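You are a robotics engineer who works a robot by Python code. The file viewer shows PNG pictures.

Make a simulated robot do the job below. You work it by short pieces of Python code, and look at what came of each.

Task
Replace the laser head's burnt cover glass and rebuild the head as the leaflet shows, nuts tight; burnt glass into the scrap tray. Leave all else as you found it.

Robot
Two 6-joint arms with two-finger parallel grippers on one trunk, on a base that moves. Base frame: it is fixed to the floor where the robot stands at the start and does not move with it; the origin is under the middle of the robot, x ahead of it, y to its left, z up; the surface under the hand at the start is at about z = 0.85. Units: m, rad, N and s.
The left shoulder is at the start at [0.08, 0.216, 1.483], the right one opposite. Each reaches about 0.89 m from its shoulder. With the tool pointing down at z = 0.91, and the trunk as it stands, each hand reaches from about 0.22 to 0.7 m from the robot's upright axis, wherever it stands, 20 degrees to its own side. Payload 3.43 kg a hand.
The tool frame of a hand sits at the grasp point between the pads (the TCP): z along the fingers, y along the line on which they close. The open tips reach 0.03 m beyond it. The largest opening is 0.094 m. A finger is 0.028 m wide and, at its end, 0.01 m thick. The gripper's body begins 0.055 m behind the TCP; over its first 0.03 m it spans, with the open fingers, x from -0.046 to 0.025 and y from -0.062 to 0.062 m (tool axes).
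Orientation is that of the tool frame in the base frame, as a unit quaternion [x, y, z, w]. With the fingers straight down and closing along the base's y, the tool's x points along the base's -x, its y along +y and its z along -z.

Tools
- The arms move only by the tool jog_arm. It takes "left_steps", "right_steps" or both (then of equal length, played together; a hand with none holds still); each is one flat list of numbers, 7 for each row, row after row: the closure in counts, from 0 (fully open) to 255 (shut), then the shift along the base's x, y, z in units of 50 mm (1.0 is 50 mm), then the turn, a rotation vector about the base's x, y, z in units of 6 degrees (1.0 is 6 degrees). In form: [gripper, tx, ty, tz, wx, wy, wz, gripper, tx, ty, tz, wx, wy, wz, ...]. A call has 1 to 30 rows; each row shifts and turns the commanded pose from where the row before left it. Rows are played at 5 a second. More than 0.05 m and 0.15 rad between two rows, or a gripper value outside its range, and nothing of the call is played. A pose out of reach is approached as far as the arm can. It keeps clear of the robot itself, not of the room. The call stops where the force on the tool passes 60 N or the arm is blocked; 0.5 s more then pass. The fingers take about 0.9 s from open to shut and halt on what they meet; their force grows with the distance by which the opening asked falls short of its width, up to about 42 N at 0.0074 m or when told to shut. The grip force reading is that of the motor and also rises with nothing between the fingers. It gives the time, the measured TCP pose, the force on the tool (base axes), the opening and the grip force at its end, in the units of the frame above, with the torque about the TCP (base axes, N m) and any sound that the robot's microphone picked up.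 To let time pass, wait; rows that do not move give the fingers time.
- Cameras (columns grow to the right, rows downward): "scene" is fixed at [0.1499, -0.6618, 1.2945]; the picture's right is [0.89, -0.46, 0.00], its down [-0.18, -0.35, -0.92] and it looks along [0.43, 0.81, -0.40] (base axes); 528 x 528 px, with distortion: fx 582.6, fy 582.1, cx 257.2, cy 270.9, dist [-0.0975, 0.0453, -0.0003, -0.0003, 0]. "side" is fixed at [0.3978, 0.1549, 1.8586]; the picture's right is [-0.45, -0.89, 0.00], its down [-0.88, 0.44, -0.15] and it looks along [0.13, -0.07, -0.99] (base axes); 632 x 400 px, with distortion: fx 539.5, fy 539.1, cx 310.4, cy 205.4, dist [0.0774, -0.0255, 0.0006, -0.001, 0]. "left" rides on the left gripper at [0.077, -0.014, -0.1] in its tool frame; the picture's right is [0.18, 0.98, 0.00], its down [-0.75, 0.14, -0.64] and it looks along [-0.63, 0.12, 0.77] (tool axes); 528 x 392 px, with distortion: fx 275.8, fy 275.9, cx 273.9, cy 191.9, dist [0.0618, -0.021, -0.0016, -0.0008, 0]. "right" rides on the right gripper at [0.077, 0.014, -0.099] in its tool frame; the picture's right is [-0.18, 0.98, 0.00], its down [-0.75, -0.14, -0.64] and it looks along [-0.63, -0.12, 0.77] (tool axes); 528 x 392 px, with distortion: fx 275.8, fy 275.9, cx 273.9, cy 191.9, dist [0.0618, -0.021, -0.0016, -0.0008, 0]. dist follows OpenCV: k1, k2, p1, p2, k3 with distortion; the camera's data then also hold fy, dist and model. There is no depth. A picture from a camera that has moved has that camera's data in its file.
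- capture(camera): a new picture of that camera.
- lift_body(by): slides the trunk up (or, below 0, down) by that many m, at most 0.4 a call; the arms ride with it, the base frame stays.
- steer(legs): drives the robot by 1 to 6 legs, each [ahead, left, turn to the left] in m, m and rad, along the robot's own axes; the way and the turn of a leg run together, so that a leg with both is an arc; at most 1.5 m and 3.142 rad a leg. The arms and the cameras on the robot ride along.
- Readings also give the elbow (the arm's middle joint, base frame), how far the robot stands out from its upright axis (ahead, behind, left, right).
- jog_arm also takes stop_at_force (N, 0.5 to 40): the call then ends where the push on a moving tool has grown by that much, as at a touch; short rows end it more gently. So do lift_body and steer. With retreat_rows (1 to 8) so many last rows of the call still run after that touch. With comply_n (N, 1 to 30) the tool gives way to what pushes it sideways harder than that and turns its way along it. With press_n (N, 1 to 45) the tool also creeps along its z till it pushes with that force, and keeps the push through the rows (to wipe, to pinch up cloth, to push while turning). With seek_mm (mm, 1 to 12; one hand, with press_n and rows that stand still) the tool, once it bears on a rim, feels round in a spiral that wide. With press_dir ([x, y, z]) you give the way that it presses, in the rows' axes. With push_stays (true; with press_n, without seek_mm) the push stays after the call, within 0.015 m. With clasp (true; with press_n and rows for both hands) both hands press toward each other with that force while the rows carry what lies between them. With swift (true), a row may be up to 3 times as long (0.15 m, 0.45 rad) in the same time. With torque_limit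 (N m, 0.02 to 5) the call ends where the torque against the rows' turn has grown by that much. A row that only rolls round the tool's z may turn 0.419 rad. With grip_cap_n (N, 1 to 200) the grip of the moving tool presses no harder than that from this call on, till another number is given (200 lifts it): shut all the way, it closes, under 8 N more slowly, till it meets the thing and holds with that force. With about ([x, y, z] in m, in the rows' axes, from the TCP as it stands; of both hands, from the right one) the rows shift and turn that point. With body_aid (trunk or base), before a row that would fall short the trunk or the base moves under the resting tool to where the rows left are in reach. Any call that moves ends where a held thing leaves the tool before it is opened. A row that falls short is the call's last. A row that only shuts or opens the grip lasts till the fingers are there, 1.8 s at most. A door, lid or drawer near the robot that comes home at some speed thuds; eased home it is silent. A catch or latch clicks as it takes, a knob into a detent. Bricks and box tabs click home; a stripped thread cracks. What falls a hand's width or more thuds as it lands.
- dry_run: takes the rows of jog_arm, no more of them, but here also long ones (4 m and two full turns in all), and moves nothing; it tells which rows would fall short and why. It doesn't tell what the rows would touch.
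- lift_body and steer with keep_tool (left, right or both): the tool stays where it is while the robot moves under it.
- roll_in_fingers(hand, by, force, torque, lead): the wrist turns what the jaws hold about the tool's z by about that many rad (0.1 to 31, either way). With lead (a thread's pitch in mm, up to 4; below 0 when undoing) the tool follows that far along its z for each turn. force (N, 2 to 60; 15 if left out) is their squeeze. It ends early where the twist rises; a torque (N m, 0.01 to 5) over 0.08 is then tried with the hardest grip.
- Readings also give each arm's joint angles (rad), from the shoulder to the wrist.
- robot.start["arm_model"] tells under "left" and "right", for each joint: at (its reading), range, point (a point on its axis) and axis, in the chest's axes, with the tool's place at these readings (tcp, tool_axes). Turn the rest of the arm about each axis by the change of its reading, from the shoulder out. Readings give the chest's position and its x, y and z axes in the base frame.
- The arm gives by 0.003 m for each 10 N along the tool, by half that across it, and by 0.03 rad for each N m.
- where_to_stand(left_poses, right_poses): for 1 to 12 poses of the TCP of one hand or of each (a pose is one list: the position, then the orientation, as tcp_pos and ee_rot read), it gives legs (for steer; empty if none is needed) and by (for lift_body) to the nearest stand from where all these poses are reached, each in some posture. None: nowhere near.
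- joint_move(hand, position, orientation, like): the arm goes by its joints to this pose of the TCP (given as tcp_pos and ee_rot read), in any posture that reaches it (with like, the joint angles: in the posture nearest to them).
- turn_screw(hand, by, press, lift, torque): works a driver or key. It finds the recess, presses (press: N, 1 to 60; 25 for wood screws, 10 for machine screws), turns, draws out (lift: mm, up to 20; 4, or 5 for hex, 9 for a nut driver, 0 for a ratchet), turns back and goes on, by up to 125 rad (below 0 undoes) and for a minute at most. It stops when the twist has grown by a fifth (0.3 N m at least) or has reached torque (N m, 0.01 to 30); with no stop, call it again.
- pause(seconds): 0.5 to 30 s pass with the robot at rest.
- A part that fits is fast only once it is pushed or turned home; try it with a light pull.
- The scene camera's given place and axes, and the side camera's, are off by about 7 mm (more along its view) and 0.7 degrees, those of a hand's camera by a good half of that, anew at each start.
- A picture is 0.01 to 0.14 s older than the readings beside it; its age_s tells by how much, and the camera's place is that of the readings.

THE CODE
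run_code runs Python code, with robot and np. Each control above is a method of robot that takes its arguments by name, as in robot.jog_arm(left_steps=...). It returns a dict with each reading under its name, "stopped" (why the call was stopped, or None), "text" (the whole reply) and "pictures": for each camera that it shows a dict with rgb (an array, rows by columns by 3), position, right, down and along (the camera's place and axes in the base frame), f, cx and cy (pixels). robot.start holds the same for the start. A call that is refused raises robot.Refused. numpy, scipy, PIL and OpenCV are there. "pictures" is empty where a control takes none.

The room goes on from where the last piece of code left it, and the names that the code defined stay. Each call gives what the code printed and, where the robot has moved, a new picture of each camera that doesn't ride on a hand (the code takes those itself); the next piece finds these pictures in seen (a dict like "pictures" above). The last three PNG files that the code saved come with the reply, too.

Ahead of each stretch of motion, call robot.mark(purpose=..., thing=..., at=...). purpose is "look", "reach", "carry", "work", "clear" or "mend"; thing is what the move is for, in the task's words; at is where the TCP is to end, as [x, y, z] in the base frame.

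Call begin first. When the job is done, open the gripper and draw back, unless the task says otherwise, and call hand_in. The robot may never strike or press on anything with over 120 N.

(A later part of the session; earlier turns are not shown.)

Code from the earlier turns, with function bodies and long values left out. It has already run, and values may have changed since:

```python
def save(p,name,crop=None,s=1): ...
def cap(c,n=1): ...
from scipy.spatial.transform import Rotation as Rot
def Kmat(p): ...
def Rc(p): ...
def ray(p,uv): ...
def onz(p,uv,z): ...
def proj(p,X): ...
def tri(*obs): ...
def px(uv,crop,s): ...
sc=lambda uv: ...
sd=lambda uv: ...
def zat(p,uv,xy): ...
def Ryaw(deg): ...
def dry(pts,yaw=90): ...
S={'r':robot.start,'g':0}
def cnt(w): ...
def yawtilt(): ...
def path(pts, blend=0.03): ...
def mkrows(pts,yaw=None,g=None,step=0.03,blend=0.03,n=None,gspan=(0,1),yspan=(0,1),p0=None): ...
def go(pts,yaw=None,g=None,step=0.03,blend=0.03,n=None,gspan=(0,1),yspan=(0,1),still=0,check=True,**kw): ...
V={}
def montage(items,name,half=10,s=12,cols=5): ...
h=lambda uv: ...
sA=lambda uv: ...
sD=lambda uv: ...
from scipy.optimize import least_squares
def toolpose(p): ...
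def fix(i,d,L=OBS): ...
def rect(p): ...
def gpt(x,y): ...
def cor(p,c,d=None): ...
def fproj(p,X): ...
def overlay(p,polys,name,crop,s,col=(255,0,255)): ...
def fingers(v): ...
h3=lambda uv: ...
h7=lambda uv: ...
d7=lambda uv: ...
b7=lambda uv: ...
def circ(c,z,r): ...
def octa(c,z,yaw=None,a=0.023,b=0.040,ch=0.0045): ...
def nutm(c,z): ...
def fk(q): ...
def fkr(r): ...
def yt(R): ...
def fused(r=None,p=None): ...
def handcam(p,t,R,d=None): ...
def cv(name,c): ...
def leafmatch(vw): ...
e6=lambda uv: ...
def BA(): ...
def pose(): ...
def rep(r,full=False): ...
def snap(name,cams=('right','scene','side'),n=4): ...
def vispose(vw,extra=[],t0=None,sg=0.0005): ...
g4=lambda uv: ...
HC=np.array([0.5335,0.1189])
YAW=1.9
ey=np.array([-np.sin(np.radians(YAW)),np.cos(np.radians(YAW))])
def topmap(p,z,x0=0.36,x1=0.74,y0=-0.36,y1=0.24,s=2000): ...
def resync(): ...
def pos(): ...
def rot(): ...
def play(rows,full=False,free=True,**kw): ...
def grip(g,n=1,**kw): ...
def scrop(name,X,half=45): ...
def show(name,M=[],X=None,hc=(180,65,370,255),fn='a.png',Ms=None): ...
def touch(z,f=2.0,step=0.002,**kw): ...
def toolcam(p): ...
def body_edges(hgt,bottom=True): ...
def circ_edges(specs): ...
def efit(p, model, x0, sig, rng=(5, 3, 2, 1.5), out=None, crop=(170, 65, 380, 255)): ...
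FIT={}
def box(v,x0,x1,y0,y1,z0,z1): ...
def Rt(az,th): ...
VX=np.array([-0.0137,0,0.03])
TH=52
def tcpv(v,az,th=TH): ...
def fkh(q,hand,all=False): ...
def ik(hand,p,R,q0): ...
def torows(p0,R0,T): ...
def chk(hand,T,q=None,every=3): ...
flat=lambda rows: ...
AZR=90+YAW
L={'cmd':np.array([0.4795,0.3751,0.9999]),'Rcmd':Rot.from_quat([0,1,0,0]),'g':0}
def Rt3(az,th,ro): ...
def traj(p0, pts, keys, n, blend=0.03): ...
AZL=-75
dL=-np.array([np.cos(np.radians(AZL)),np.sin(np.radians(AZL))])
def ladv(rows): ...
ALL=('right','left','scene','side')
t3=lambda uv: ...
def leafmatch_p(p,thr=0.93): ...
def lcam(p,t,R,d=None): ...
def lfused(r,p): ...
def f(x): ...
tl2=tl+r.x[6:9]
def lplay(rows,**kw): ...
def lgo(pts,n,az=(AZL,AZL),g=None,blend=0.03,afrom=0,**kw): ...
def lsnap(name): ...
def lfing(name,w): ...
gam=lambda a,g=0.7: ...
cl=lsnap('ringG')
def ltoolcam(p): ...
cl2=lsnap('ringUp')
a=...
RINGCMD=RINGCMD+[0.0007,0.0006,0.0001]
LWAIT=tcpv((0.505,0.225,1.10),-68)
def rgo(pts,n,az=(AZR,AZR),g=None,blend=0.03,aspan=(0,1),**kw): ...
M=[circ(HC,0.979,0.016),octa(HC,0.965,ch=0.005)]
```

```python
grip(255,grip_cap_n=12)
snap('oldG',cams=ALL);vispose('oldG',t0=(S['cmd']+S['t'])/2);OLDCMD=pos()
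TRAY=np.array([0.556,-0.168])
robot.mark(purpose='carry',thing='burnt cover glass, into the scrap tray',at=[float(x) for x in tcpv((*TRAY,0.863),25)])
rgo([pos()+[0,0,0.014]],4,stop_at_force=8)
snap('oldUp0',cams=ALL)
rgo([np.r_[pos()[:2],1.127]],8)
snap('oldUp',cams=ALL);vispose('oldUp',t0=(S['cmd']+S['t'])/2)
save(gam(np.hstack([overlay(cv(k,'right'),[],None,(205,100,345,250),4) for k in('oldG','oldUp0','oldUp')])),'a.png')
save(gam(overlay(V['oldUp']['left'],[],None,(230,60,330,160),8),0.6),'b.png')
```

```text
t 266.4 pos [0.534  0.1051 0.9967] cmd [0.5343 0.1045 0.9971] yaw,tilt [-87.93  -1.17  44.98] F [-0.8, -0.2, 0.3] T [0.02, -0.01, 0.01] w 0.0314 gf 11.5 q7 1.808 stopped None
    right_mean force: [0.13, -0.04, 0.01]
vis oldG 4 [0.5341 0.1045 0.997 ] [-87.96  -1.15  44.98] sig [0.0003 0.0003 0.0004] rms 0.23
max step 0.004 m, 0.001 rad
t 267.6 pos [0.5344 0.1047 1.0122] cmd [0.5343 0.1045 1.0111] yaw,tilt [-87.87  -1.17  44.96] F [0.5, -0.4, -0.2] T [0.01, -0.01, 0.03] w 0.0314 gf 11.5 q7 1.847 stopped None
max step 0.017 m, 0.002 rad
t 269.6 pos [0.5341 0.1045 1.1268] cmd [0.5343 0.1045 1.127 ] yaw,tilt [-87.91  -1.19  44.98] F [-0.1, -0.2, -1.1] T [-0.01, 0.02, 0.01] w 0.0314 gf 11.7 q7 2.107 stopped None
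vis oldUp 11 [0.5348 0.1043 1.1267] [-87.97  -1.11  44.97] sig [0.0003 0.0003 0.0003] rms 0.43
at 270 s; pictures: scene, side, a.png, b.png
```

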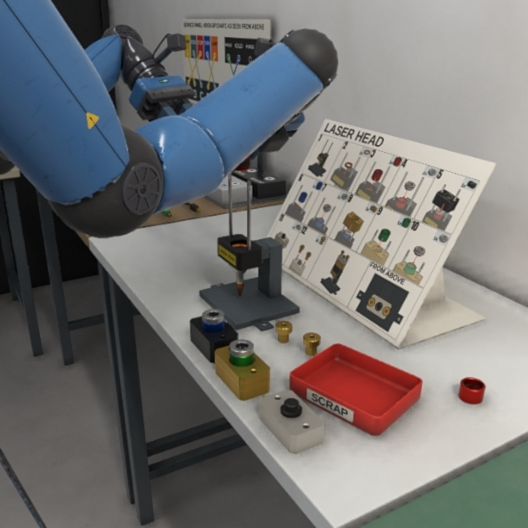

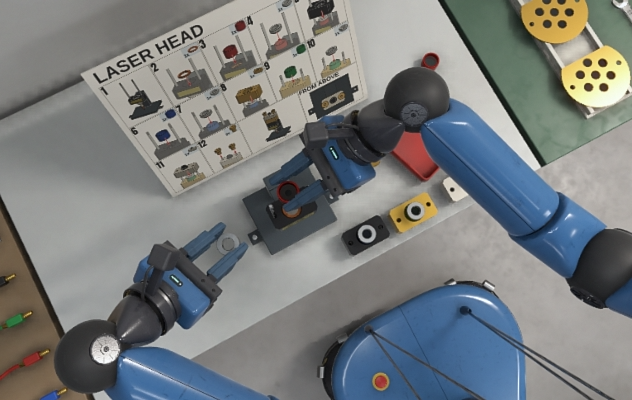

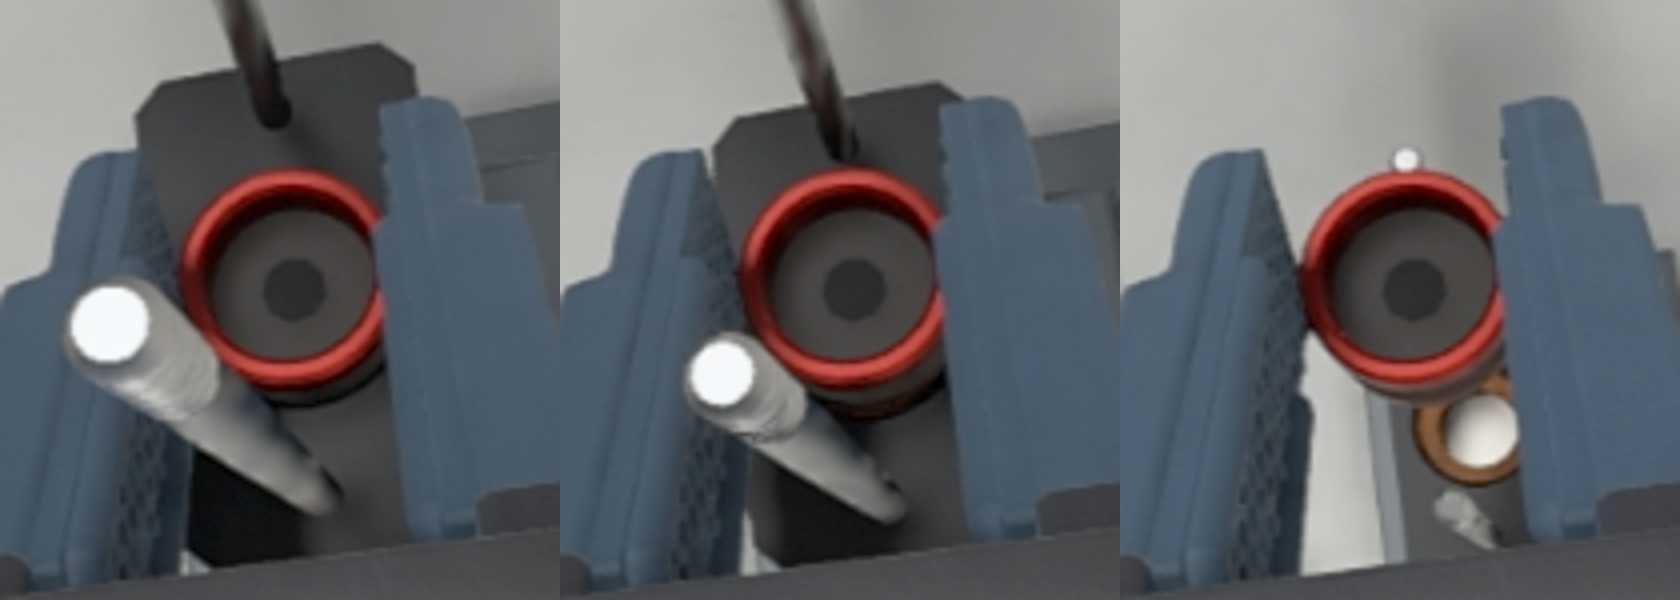

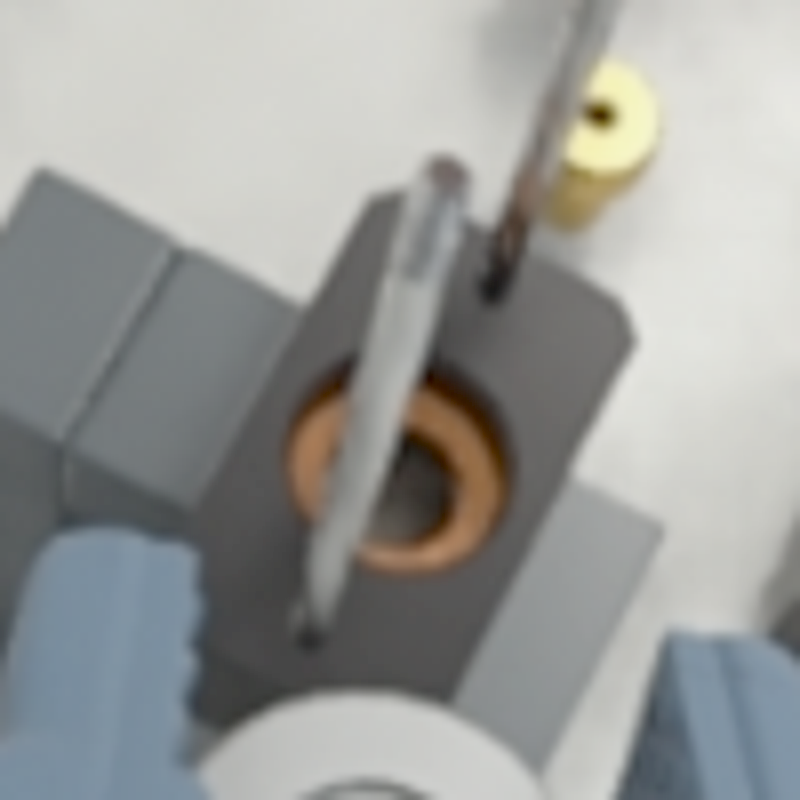

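```python
S['Rcmd']=Rot.from_matrix([S['R'],V['oldUp0']['R'],V['oldG']['R']]).mean()
AZT=50
rgo([tcpv((0.548,-0.02,1.10),80),tcpv((*TRAY,0.96),AZT),tcpv((*TRAY,0.872),AZT)],18,az=(AZR,AZT),aspan=(0.1,0.8),blend=0.05)
touch(tcpv((*TRAY,0.853),AZT)[2],f=2)
snap('oldT');print('vertex',S['t']+S['R']@VX)
show('oldT',[],hc=(170,75,380,265))
SPR,e=tri((cv('A','right'),px((343,365),(150,90),12)),(cv('A','scene'),px((372,292),(442,360),12)));print(SPR,e)
M=[circ(SPR,SPR[2],0.016),circ(SPR,0.850,0.016)]
ims=[]
for k,c in(('blkT','side'),('A','scene'),('A','right'),('B','right')):
    u=proj(cv(k,c),SPR-[0,0,0.01])[0].astype(int);ims.append(overlay(cv(k,c),M,None,(u[0]-20,u[1]-20,u[0]+20,u[1]+20),10))
save(np.hstack(ims),'b.png')
```

```text
max step 0.027 m, 0.068 rad
t 273.6 pos [ 0.546  -0.1801  0.9017] cmd [ 0.5462 -0.1796  0.9013] yaw,tilt [-129.84   28.86   35.03] F [-0.6, -0.6, -0.6] T [0.02, -0.03, 0.03] w 0.0314 gf 11.3 q7 1.81 stopped None
t 275.2 pos [ 0.5457 -0.1793  0.8945] cmd [ 0.5462 -0.1798  0.8823] yaw,tilt [-129.71   28.88   34.92] F [0.8, 0.1, 1.8] T [0.03, -0.07, 0.01] w 0.0314 gf 11.4 q7 1.787 stopped stopped in row 5 (right hand): the force on the tool changed by as much as was asked; the commanded pose now lies on the row's line, as far along as the tool got
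    stopped in row 5 (right hand): the force on the tool changed by as much as was asked; the commanded pose now lies on the row's line, as far along as the tool got
vertex [ 0.5555 -0.1675  0.8653]
[ 0.6857 -0.2509  0.8705] [np.float64(0.0002584940016035212), np.float64(0.000258494001603525)]
at 275 s; pictures: scene, side, a.png, b.png
```

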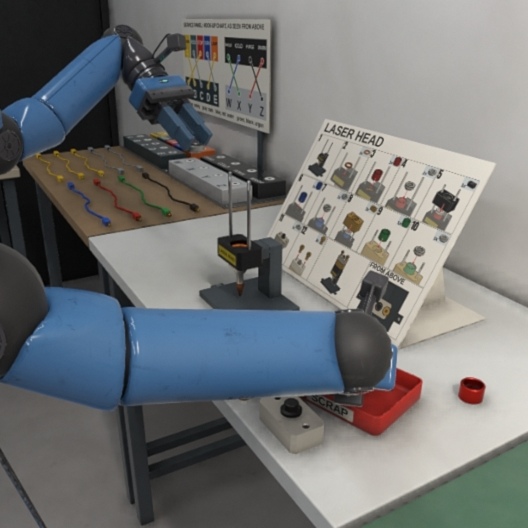

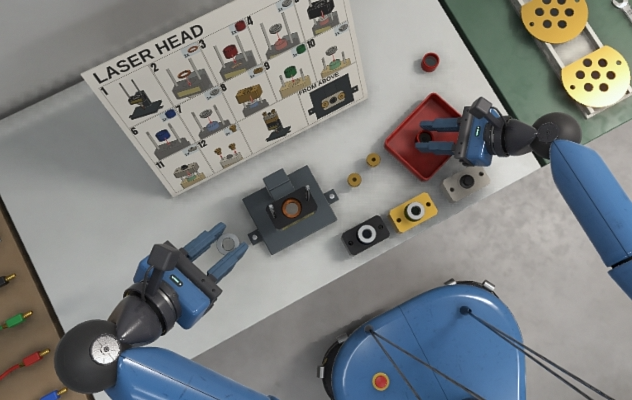

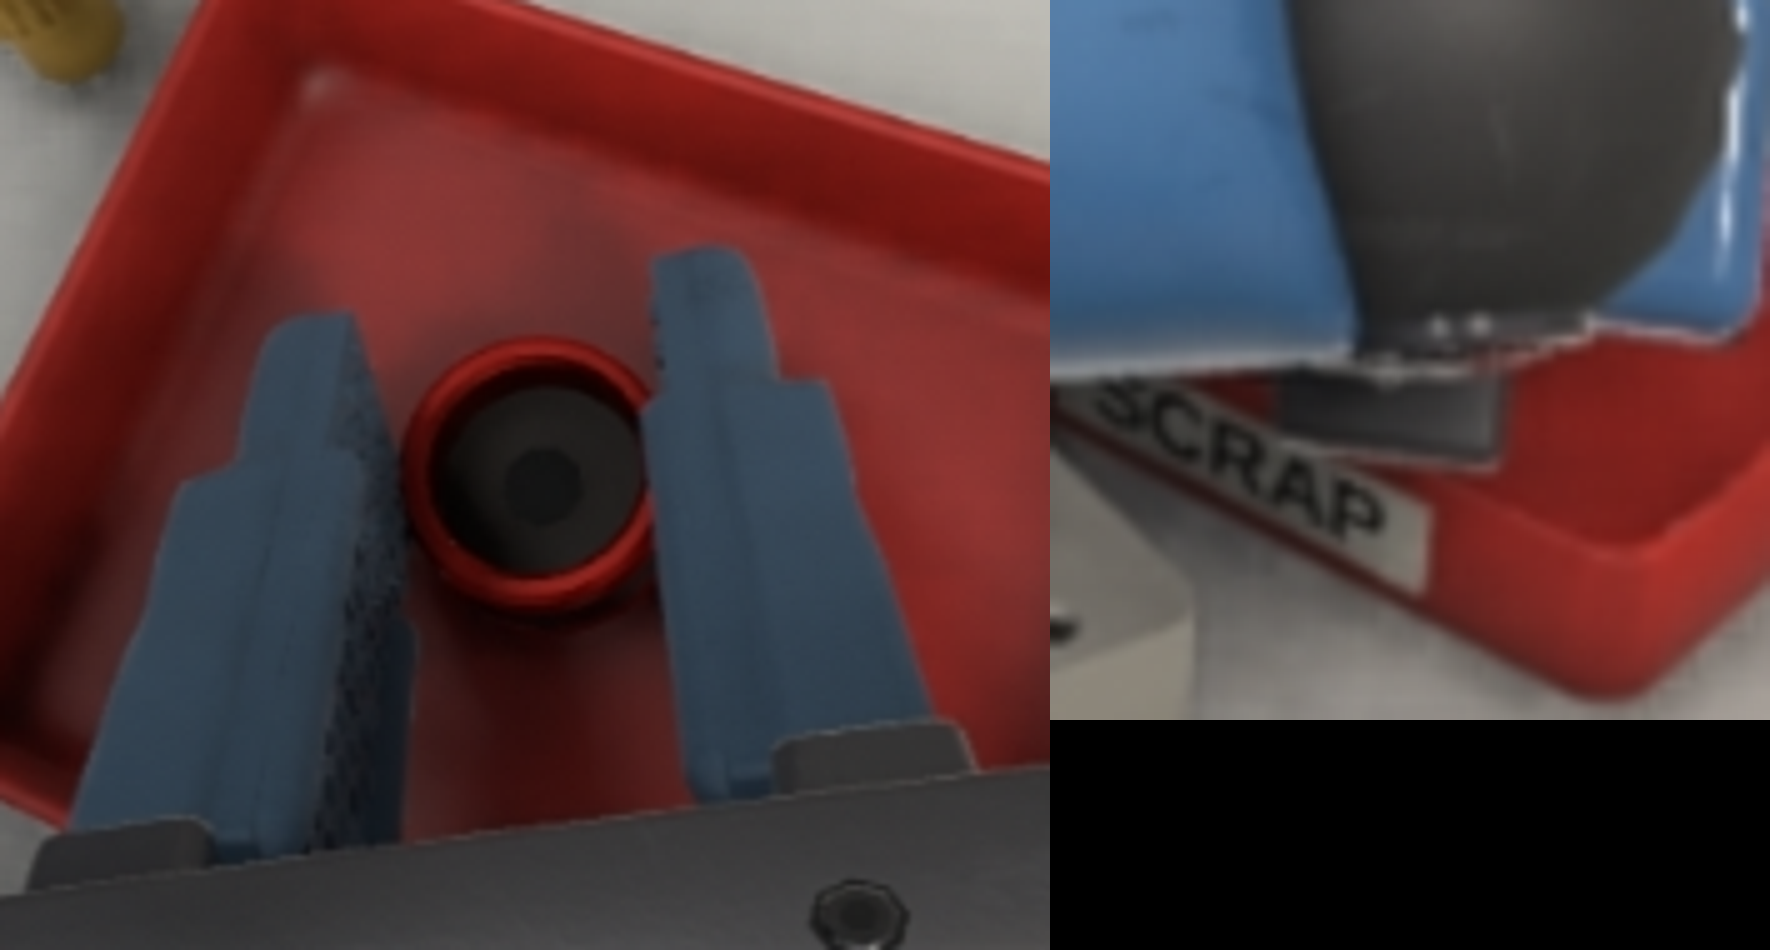

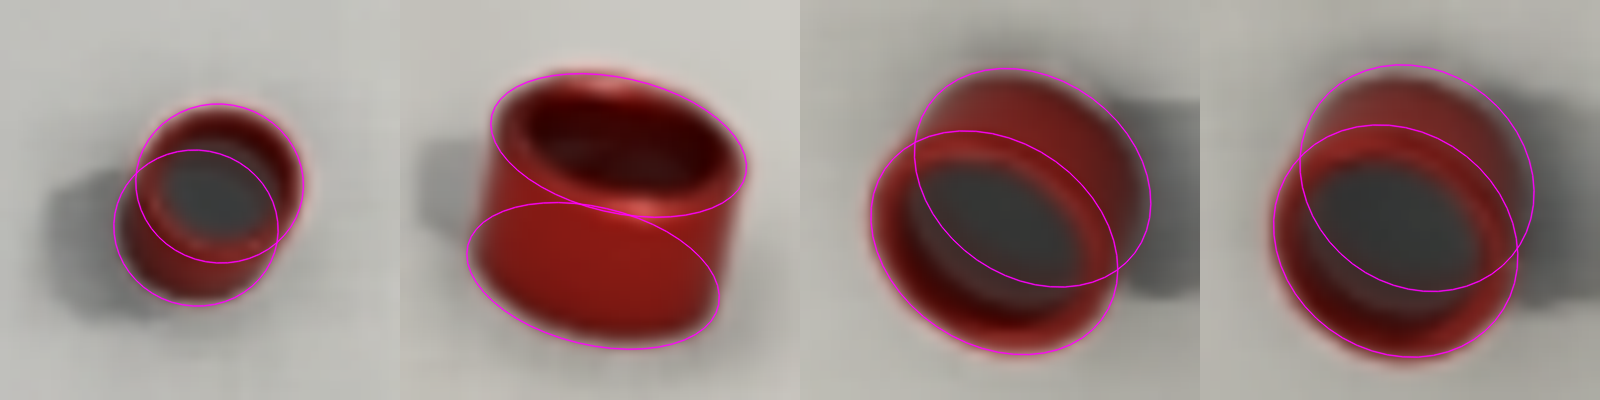

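```python
robot.mark(purpose='clear',thing='burnt cover glass',at=[float(x) for x in tcpv((*TRAY,0.91),AZT)])
grip(cnt(0.045))
AZS=25
robot.mark(purpose='reach',thing='new cover glass',at=[float(x) for x in tcpv((*SPR[:2],0.859),AZS)])
dS=np.array([np.cos(np.radians(AZS)),np.sin(np.radians(AZS))])
rgo([tcpv((*TRAY,0.925),AZT),tcpv((*(SPR[:2]-0.004*dS),0.915),AZS),tcpv((*(SPR[:2]+0.0005*dS),0.859),AZS)],14,az=(AZT,AZS),aspan=(0.15,0.8),blend=0.03)
snap('new0')
def rtoolcam(p): return handcam(p,-Rt(AZR,TH).apply(VX),Rt(AZR,TH).as_matrix())
def cellfit(name,x0=(0,0,0.0115),zs=0.0007,out=None,arc=(60,200)):
    print(name,end=' ')
    p=rtoolcam(V[name]['right']);return efit(p,circ_edges([(0.016,-0.0007,*arc)]),[*x0,0,0,0],[.003,.003,zs,.01,.01,.01],rng=(3,2,1.5),out=out,crop=(205,100,345,250))
o=[]
for k in('old0','oldG','oldUp','new0'): FIT[k]=cellfit(k,out=o,arc=(40,200))
save(gam(np.hstack(o[1:])),'b.png')
overlay(cv('new0','right'),[circ(SPR,0.870,0.016)],'a.png',(205,100,345,250),6);
```

```text
t 275.9 pos [ 0.5457 -0.1795  0.8935] cmd [ 0.5462 -0.1798  0.8945] yaw,tilt [-129.85   28.83   34.95] F [-0.2, 0.4, 0.3] T [0.01, 0.01, 0.03] w 0.0455 gf 0.2 q7 1.787 stopped None
    right_mean force: [-0.35, 0.41, 0.63]
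max step 0.020 m, 0.056 rad
t 279.1 pos [ 0.6712 -0.2577  0.8878] cmd [ 0.6723 -0.2572  0.8883] yaw,tilt [-154.97   40.97   19.28] F [0.0, 0.1, -0.2] T [-0.02, 0.01, 0.0] w 0.0455 gf 0.0 q7 1.998 stopped None
old0 fit mm [-0.03  1.06  6.75] deg [ 0.  0. -0.] n 32 / 32 med 0.10 px sig [0.13 0.27 0.61 0.01 0.01 0.01]
oldG fit mm [ 0.19 -1.51 11.  ] deg [ 0. -0. -0.] n 30 / 32 med 0.18 px sig [0.15 0.26 0.6  0.01 0.01 0.01]
oldUp fit mm [-0.26 -0.13  8.95] deg [ 0.  0. -0.] n 31 / 32 med 0.09 px sig [0.12 0.27 0.6  0.01 0.01 0.01]
new0 fit mm [ 1.61  0.4  11.64] deg [ 0. -0.  0.] n 32 / 32 med 0.10 px sig [0.1  0.21 0.46 0.01 0.01 0.01]
at 279 s; pictures: scene, side, b.png, a.png
```

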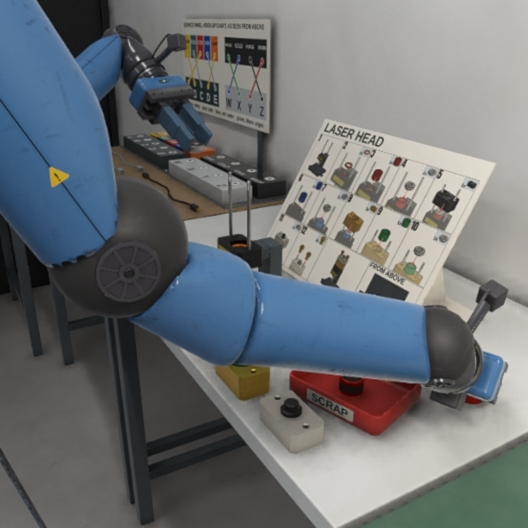

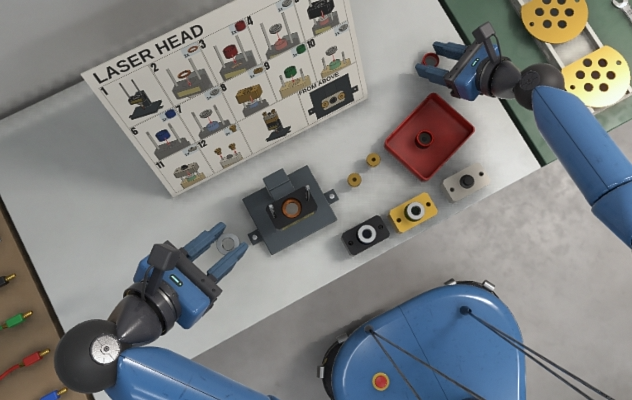

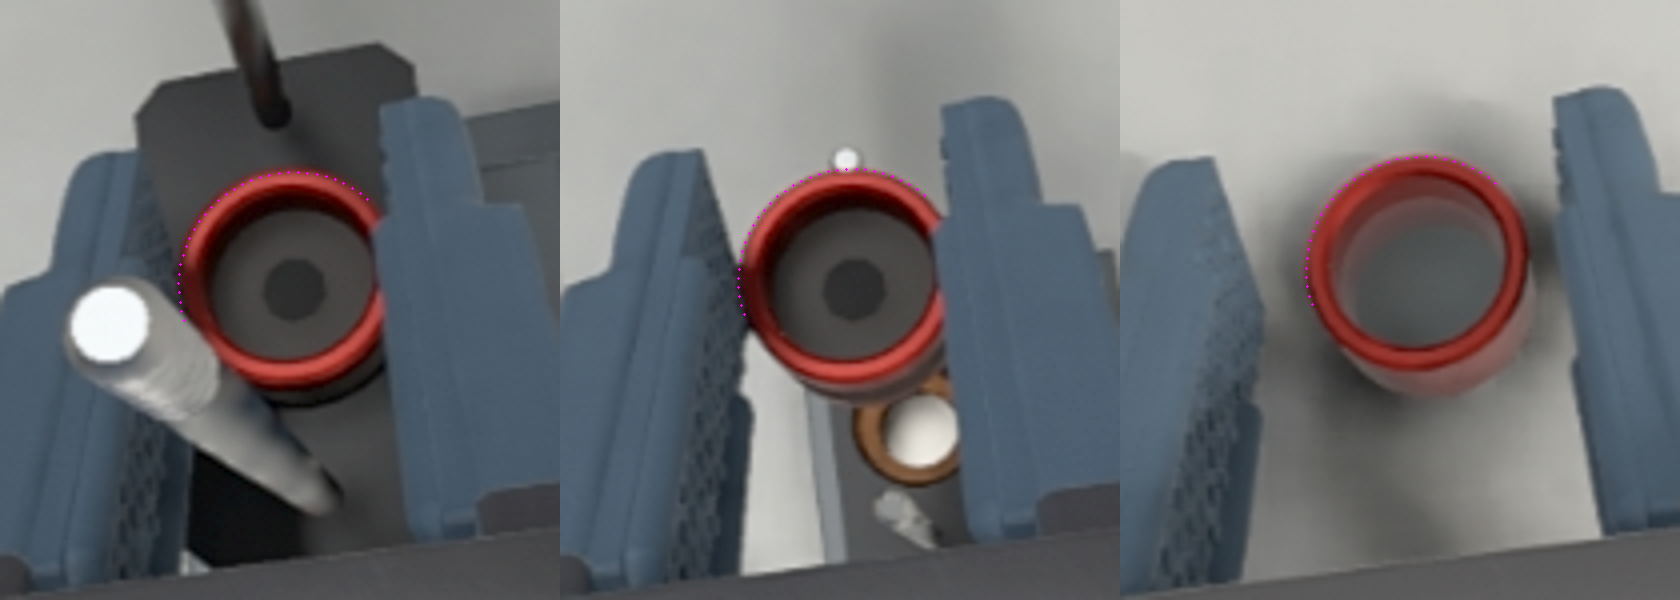

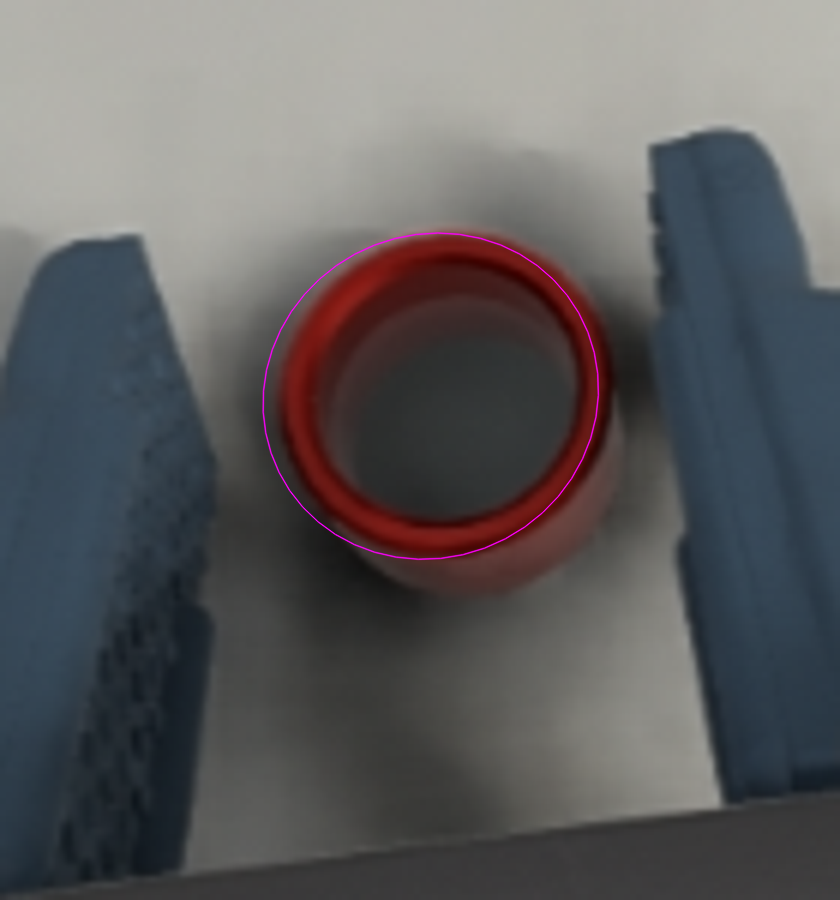

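```python
d=Rot.from_euler('z',AZS-AZR,degrees=True).apply([0.0015,0.001,0])
play([[cnt(0.04),*(d/0.05),0,0,0],[255,0,0,0,0,0,0]],free=False,grip_cap_n=12)
snap('newG')
def cellfit(name,z=0.0115,out=None):
    print(name,end=' ');p=rtoolcam(V[name]['right']);a=p['rgb'].astype(float);red=np.clip((a[...,0]-(a[...,1]+a[...,2])/2)/110,0,1)**2*255
    q=dict(p,rgb=np.dstack([red]*3).astype(np.uint8))
    x=efit(q,circ_edges([(0.0158,-0.0007,40,215),(0.0132,-0.0007,215,350)]),[0,-0.0007,z,0,0,0],[.003,.003,1e-5,.01,.01,.01],rng=(2.5,2,1.5))
    if out is not None: out.append(overlay(p,[circ(x,z-0.0007,0.016),circ(x,z-0.0195,0.016)[24:]],None,(205,100,345,250),4))
    return x
o=[]
for k in('old0','oldG','oldUp','newG'): FIT[k]=cellfit(k,out=o)
save(gam(np.hstack(o[1:])),'b.png')
assert 0.029<S['r']['right_width']<0.034
robot.mark(purpose='carry',thing='new cover glass, into the head',at=[float(x) for x in OLDCMD])
rgo([np.r_[pos()[:2],0.98],tcpv((0.56,-0.01,1.10),78),tcpv((*HC,1.098),AZR)],20,az=(AZS,AZR),aspan=(0.1,0.85),blend=0.05)
snap('newUp',cams=ALL);vispose('newUp',t0=(S['cmd']+S['t'])/2)
o=[];FIT['newUp']=cellfit('newUp',out=o);cellfit('oldUp',out=o);save(gam(np.hstack(o)),'a.png',s=1.4)
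```

```text
t 281.0 pos [ 0.6728 -0.2582  0.8872] cmd [ 0.6734 -0.2583  0.8881] yaw,tilt [-155.11   40.89   19.31] F [-0.5, 0.4, -0.9] T [0.02, 0.0, 0.02] w 0.0312 gf 11.6 q7 1.995 stopped None
old0 fit mm [ 0.52  0.19 11.5 ] deg [-0. -0.  0.] n 62 / 62 med 0.40 px sig [0.06 0.07 0.01 0.01 0.01 0.01]
oldG fit mm [ 0.5  -0.68 11.5 ] deg [-0. -0.  0.] n 61 / 62 med 0.45 px sig [0.07 0.09 0.01 0.01 0.01 0.01]
oldUp fit mm [ 0.66 -0.71 11.5 ] deg [-0. -0.  0.] n 57 / 62 med 0.34 px sig [0.07 0.09 0.01 0.01 0.01 0.01]
newG fit mm [-0.04 -0.11 11.5 ] deg [-0. -0.  0.] n 60 / 62 med 0.29 px sig [0.07 0.06 0.01 0.01 0.01 0.01]
max step 0.030 m, 0.092 rad
t 285.4 pos [0.5335 0.1039 1.1266] cmd [0.534  0.1037 1.1273] yaw,tilt [-88.29  -1.54  45.11] F [-0.9, 0.0, -0.6] T [0.01, -0.03, 0.03] w 0.0312 gf 11.4 q7 2.105 stopped None
vis newUp 11 [0.5341 0.1033 1.1263] [-88.34  -1.5   45.08] sig [0.0003 0.0004 0.0004] rms 0.58
newUp fit mm [-0.05 -0.17 11.5 ] deg [-0. -0.  0.] n 62 / 62 med 0.31 px sig [0.07 0.07 0.01 0.01 0.01 0.01]
oldUp fit mm [ 0.66 -0.71 11.5 ] deg [-0. -0.  0.] n 57 / 62 med 0.34 px sig [0.07 0.09 0.01 0.01 0.01 0.01]
at 285 s; pictures: scene, side, b.png, a.png
```

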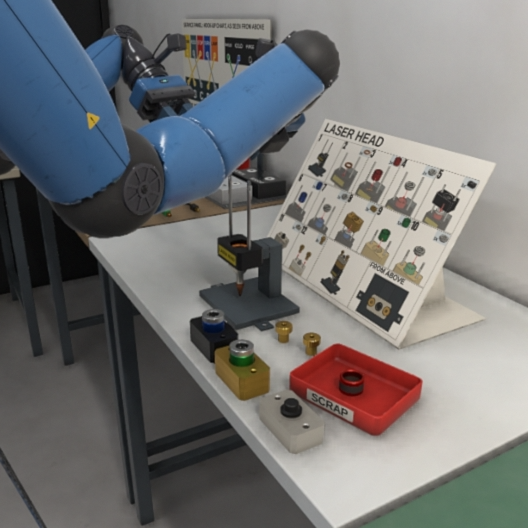

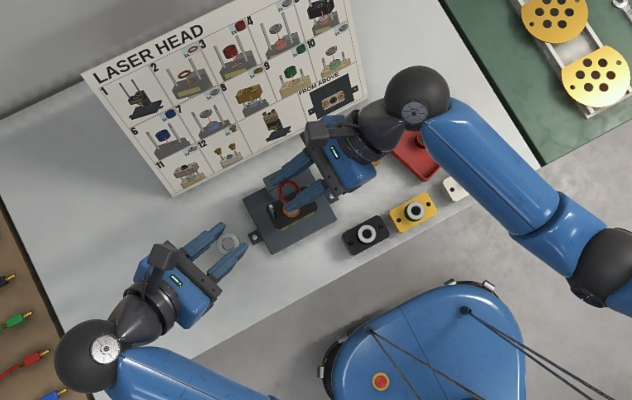

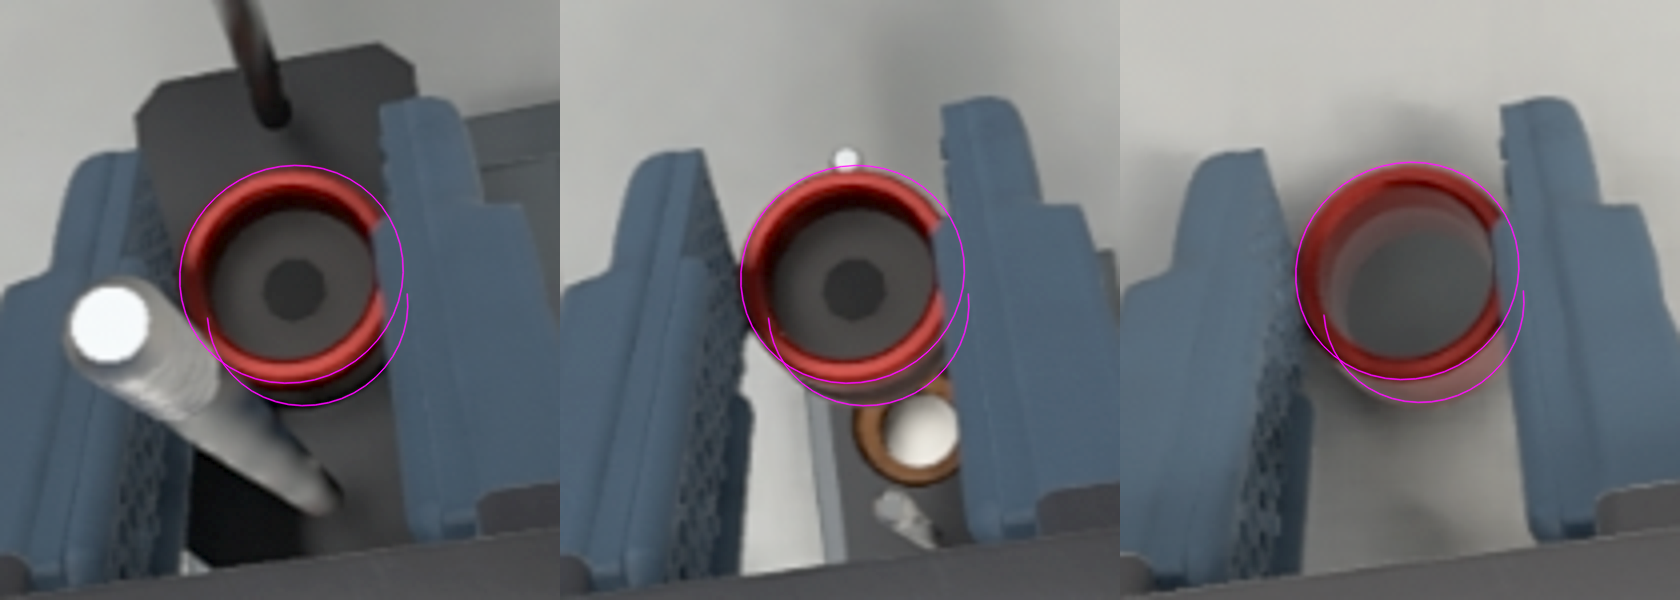

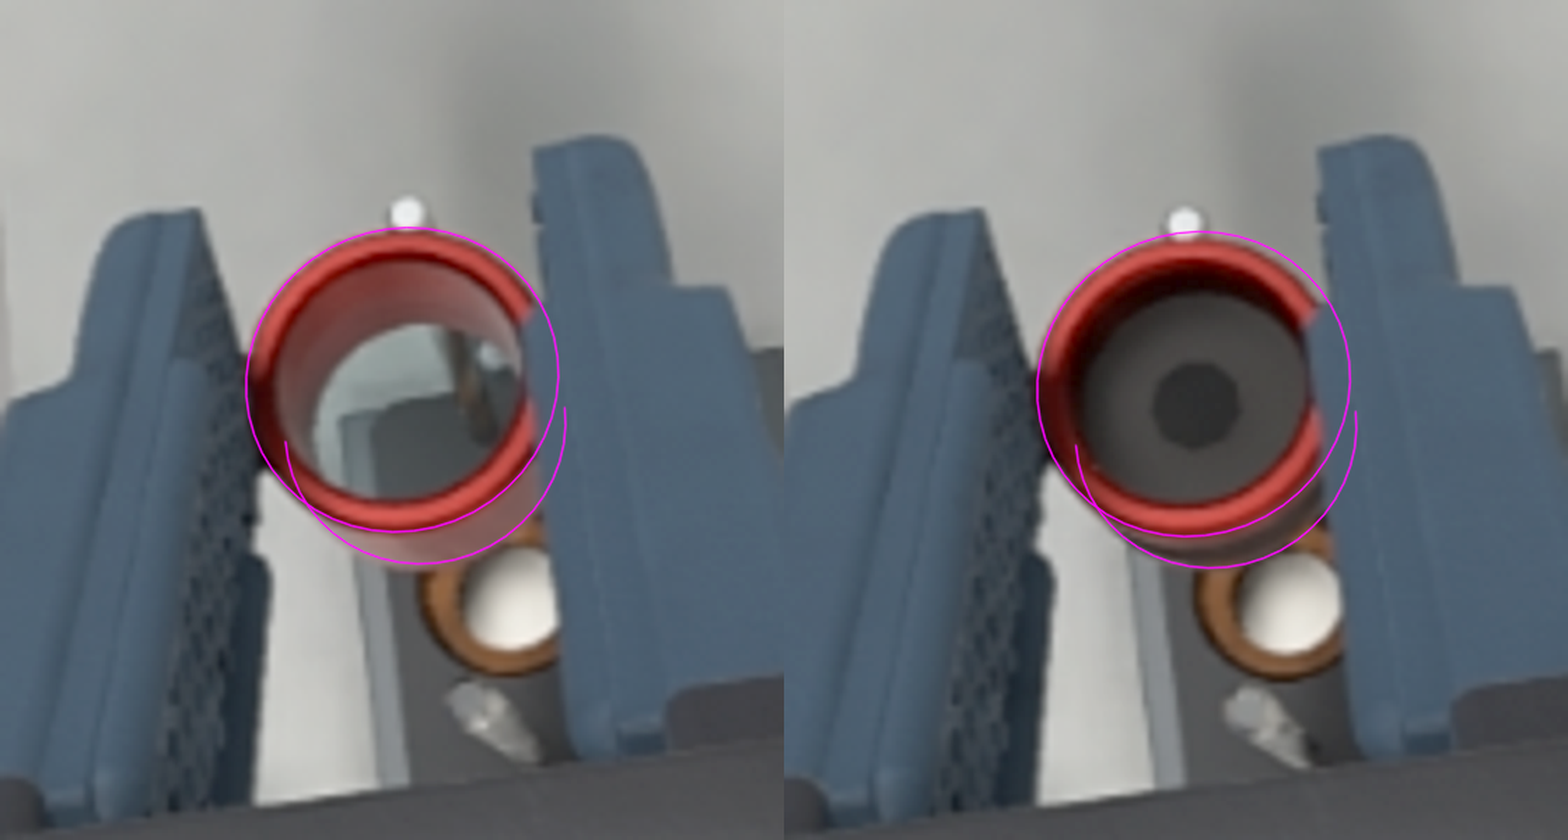

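```python
S['cmd']=(S['cmd']+V['newUp']['t2'])/2
rgo([tcpv((*HC,0.979),AZR)],8)
snap('newLow',cams=ALL)
def base_edges():
    o=octa(np.zeros(2),0,yaw=YAW,ch=0.005);Ps=[];Ts=[]
    def seg(a,b,lo,hi):
        L_=np.linalg.norm(b-a)
        for t in np.linspace(lo,hi,max(3,int(L_*(hi-lo)/0.0008))): Ps.append(a+t*(b-a));Ts.append((b-a)/L_)
    seg(o[0],o[1],.15,.85);seg(o[1],o[2],.04,.35);seg(o[1],o[2],.75,.96);seg(o[2],o[3],.15,.85);seg(o[3],o[4],.01,.05)
    return np.array(Ps),np.array(Ts)
o=[]
for k in('oldG','oldUp0','newLow'):
    v=V[k];vz=(v['t']+v['R']@VX)[2];dR=(Rt(AZR,TH)*Rot.from_matrix(v['R']).inv()).as_rotvec(degrees=True);print(k,'%.4f'%vz,end=' ')
    FIT['b'+k]=efit(rtoolcam(v['right']),base_edges(),[0,0,0.9645-vz,*dR],[.003,.003,.0002,.05,.05,.05],out=o,crop=(205,100,345,250))
cellfit('newLow')
save(gam(np.hstack(o)),'a.png')
save(gam(np.hstack([overlay(V[k]['left'],[],None,(250,80,315,145),9) for k in('oldG','oldUp0','newLow')]),0.6),'b.png')
```

```text
max step 0.017 m, 0.001 rad
t 287.6 pos [0.5341 0.1045 1.0093] cmd [0.534  0.1037 1.0083] yaw,tilt [-88.19  -1.55  45.13] F [0.3, -0.9, 0.4] T [0.01, -0.03, 0.01] w 0.0312 gf 11.3 q7 1.834 stopped None
oldG 0.9674 fit mm [ 0.08 -1.09 -3.05] deg [0.24 0.29 0.19] n 37 / 37 med 0.11 px sig [0.14 0.11 0.18 0.04 0.04 0.04]
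oldUp0 0.9828 fit mm [ -0.95  -0.11 -18.39] deg [0.27 0.32 0.17] n 37 / 37 med 0.09 px sig [0.1  0.09 0.14 0.04 0.04 0.04]
newLow 0.9800 fit mm [  0.22   0.32 -15.54] deg [-0.01 -0.08 -0.01] n 37 / 37 med 0.10 px sig [0.1  0.09 0.15 0.04 0.04 0.04]
newLow fit mm [-0.19 -0.12 11.5 ] deg [-0. -0. -0.] n 58 / 62 med 0.20 px sig [0.08 0.05 0.01 0.01 0.01 0.01]
at 288 s; pictures: scene, side, a.png, b.png
```

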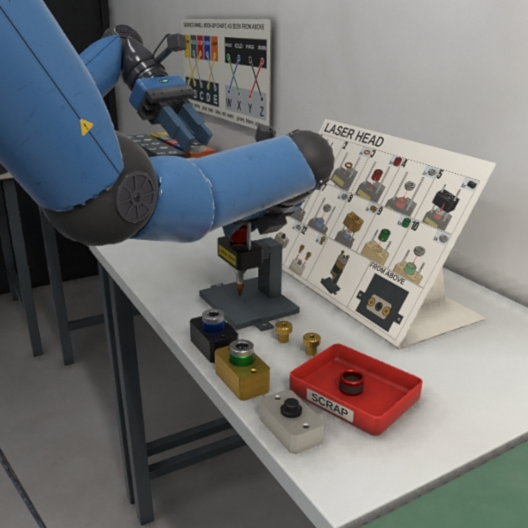

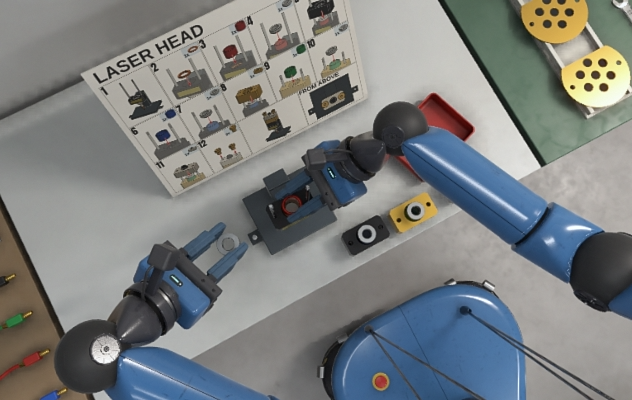

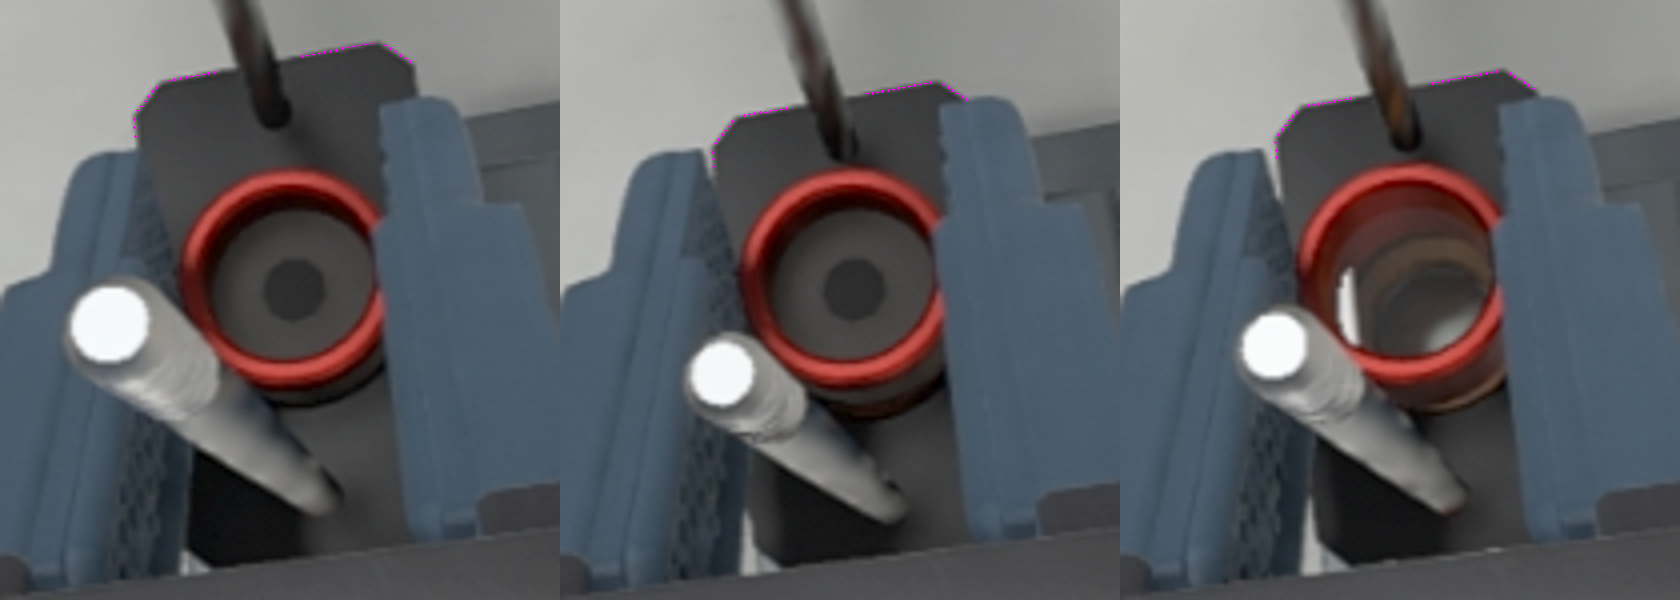

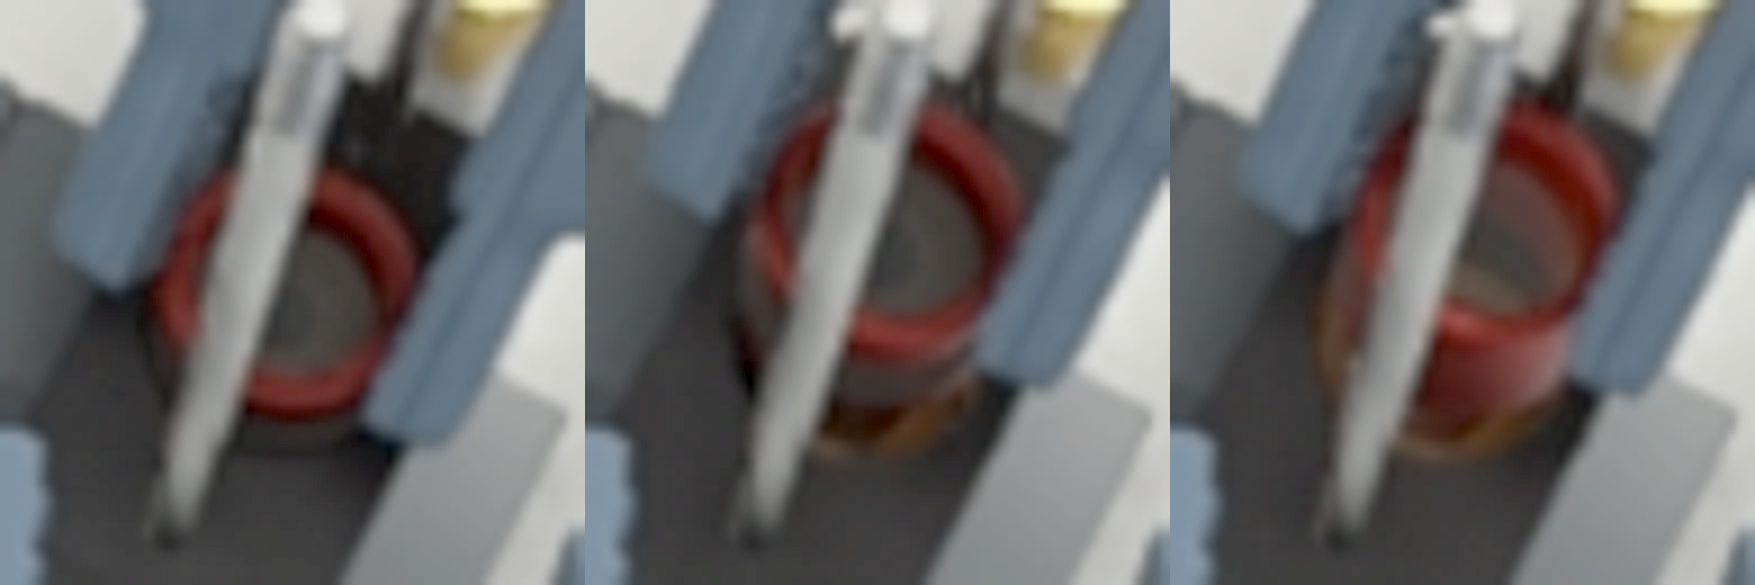

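```python
def touch(z,f=2.0,step=0.002,dxy=(0,0),dyaw=0,**kw):
    p0=pos();R0=rot();d=z-p0[2];n=int(min(30,np.ceil(abs(d)/step)))
    rows=[[S['g'],0,0,d/n/0.05,0,0,0] for i in range(n)];rows[0][1:3]=np.array(dxy)/0.05;rows[0][6]=dyaw/6
    r=play(rows,stop_at_force=f,free=False,**kw)
    if r['stopped']: S['cmd'][:2]=p0[:2]+dxy;S['Rcmd']=Rot.from_euler('z',dyaw,degrees=True)*R0;S['k']=2
    return r
touch(0.993,f=3.5,step=0.0015,dxy=(0.0005,0.0005))
snap('newIn',cams=ALL);print('vertex',S['t']+S['R']@VX)
cellfit('newIn')
save(gam(np.hstack([overlay(V[k]['right'],[],None,(205,100,345,250),5) for k in('oldG','newIn')])),'a.png')
save(gam(np.hstack([overlay(V[k]['left'],[],None,(250,80,315,145),9) for k in('oldG','newIn')]),0.6),'b.png')
save(gam(np.hstack([overlay(V[k]['scene'],[],None,(210,220,270,275),10) for k in('oldG','newIn')]),0.6),'c.png')
```

```text
t 289.8 pos [0.5345 0.1044 1.0012] cmd [0.5345 0.1044 0.993 ] yaw,tilt [-88.19  -1.58  45.16] F [0.5, 0.9, 1.6] T [0.02, 0.0, 0.01] w 0.0312 gf 11.8 q7 1.81 stopped stopped in row 8 (right hand): the force on the tool changed by as much as was asked; the commanded pose now lies on the row's line, as far along as the tool got
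    stopped in row 8 (right hand): the force on the tool changed by as much as was asked; the commanded pose now lies on the row's line, as far along as the tool got
vertex [0.534  0.1196 0.972 ]
newIn fit mm [-0.21 -0.14 11.5 ] deg [-0. -0. -0.] n 61 / 62 med 0.19 px sig [0.07 0.05 0.01 0.01 0.01 0.01]
at 290 s; pictures: scene, side, a.png, b.png, c.png
```

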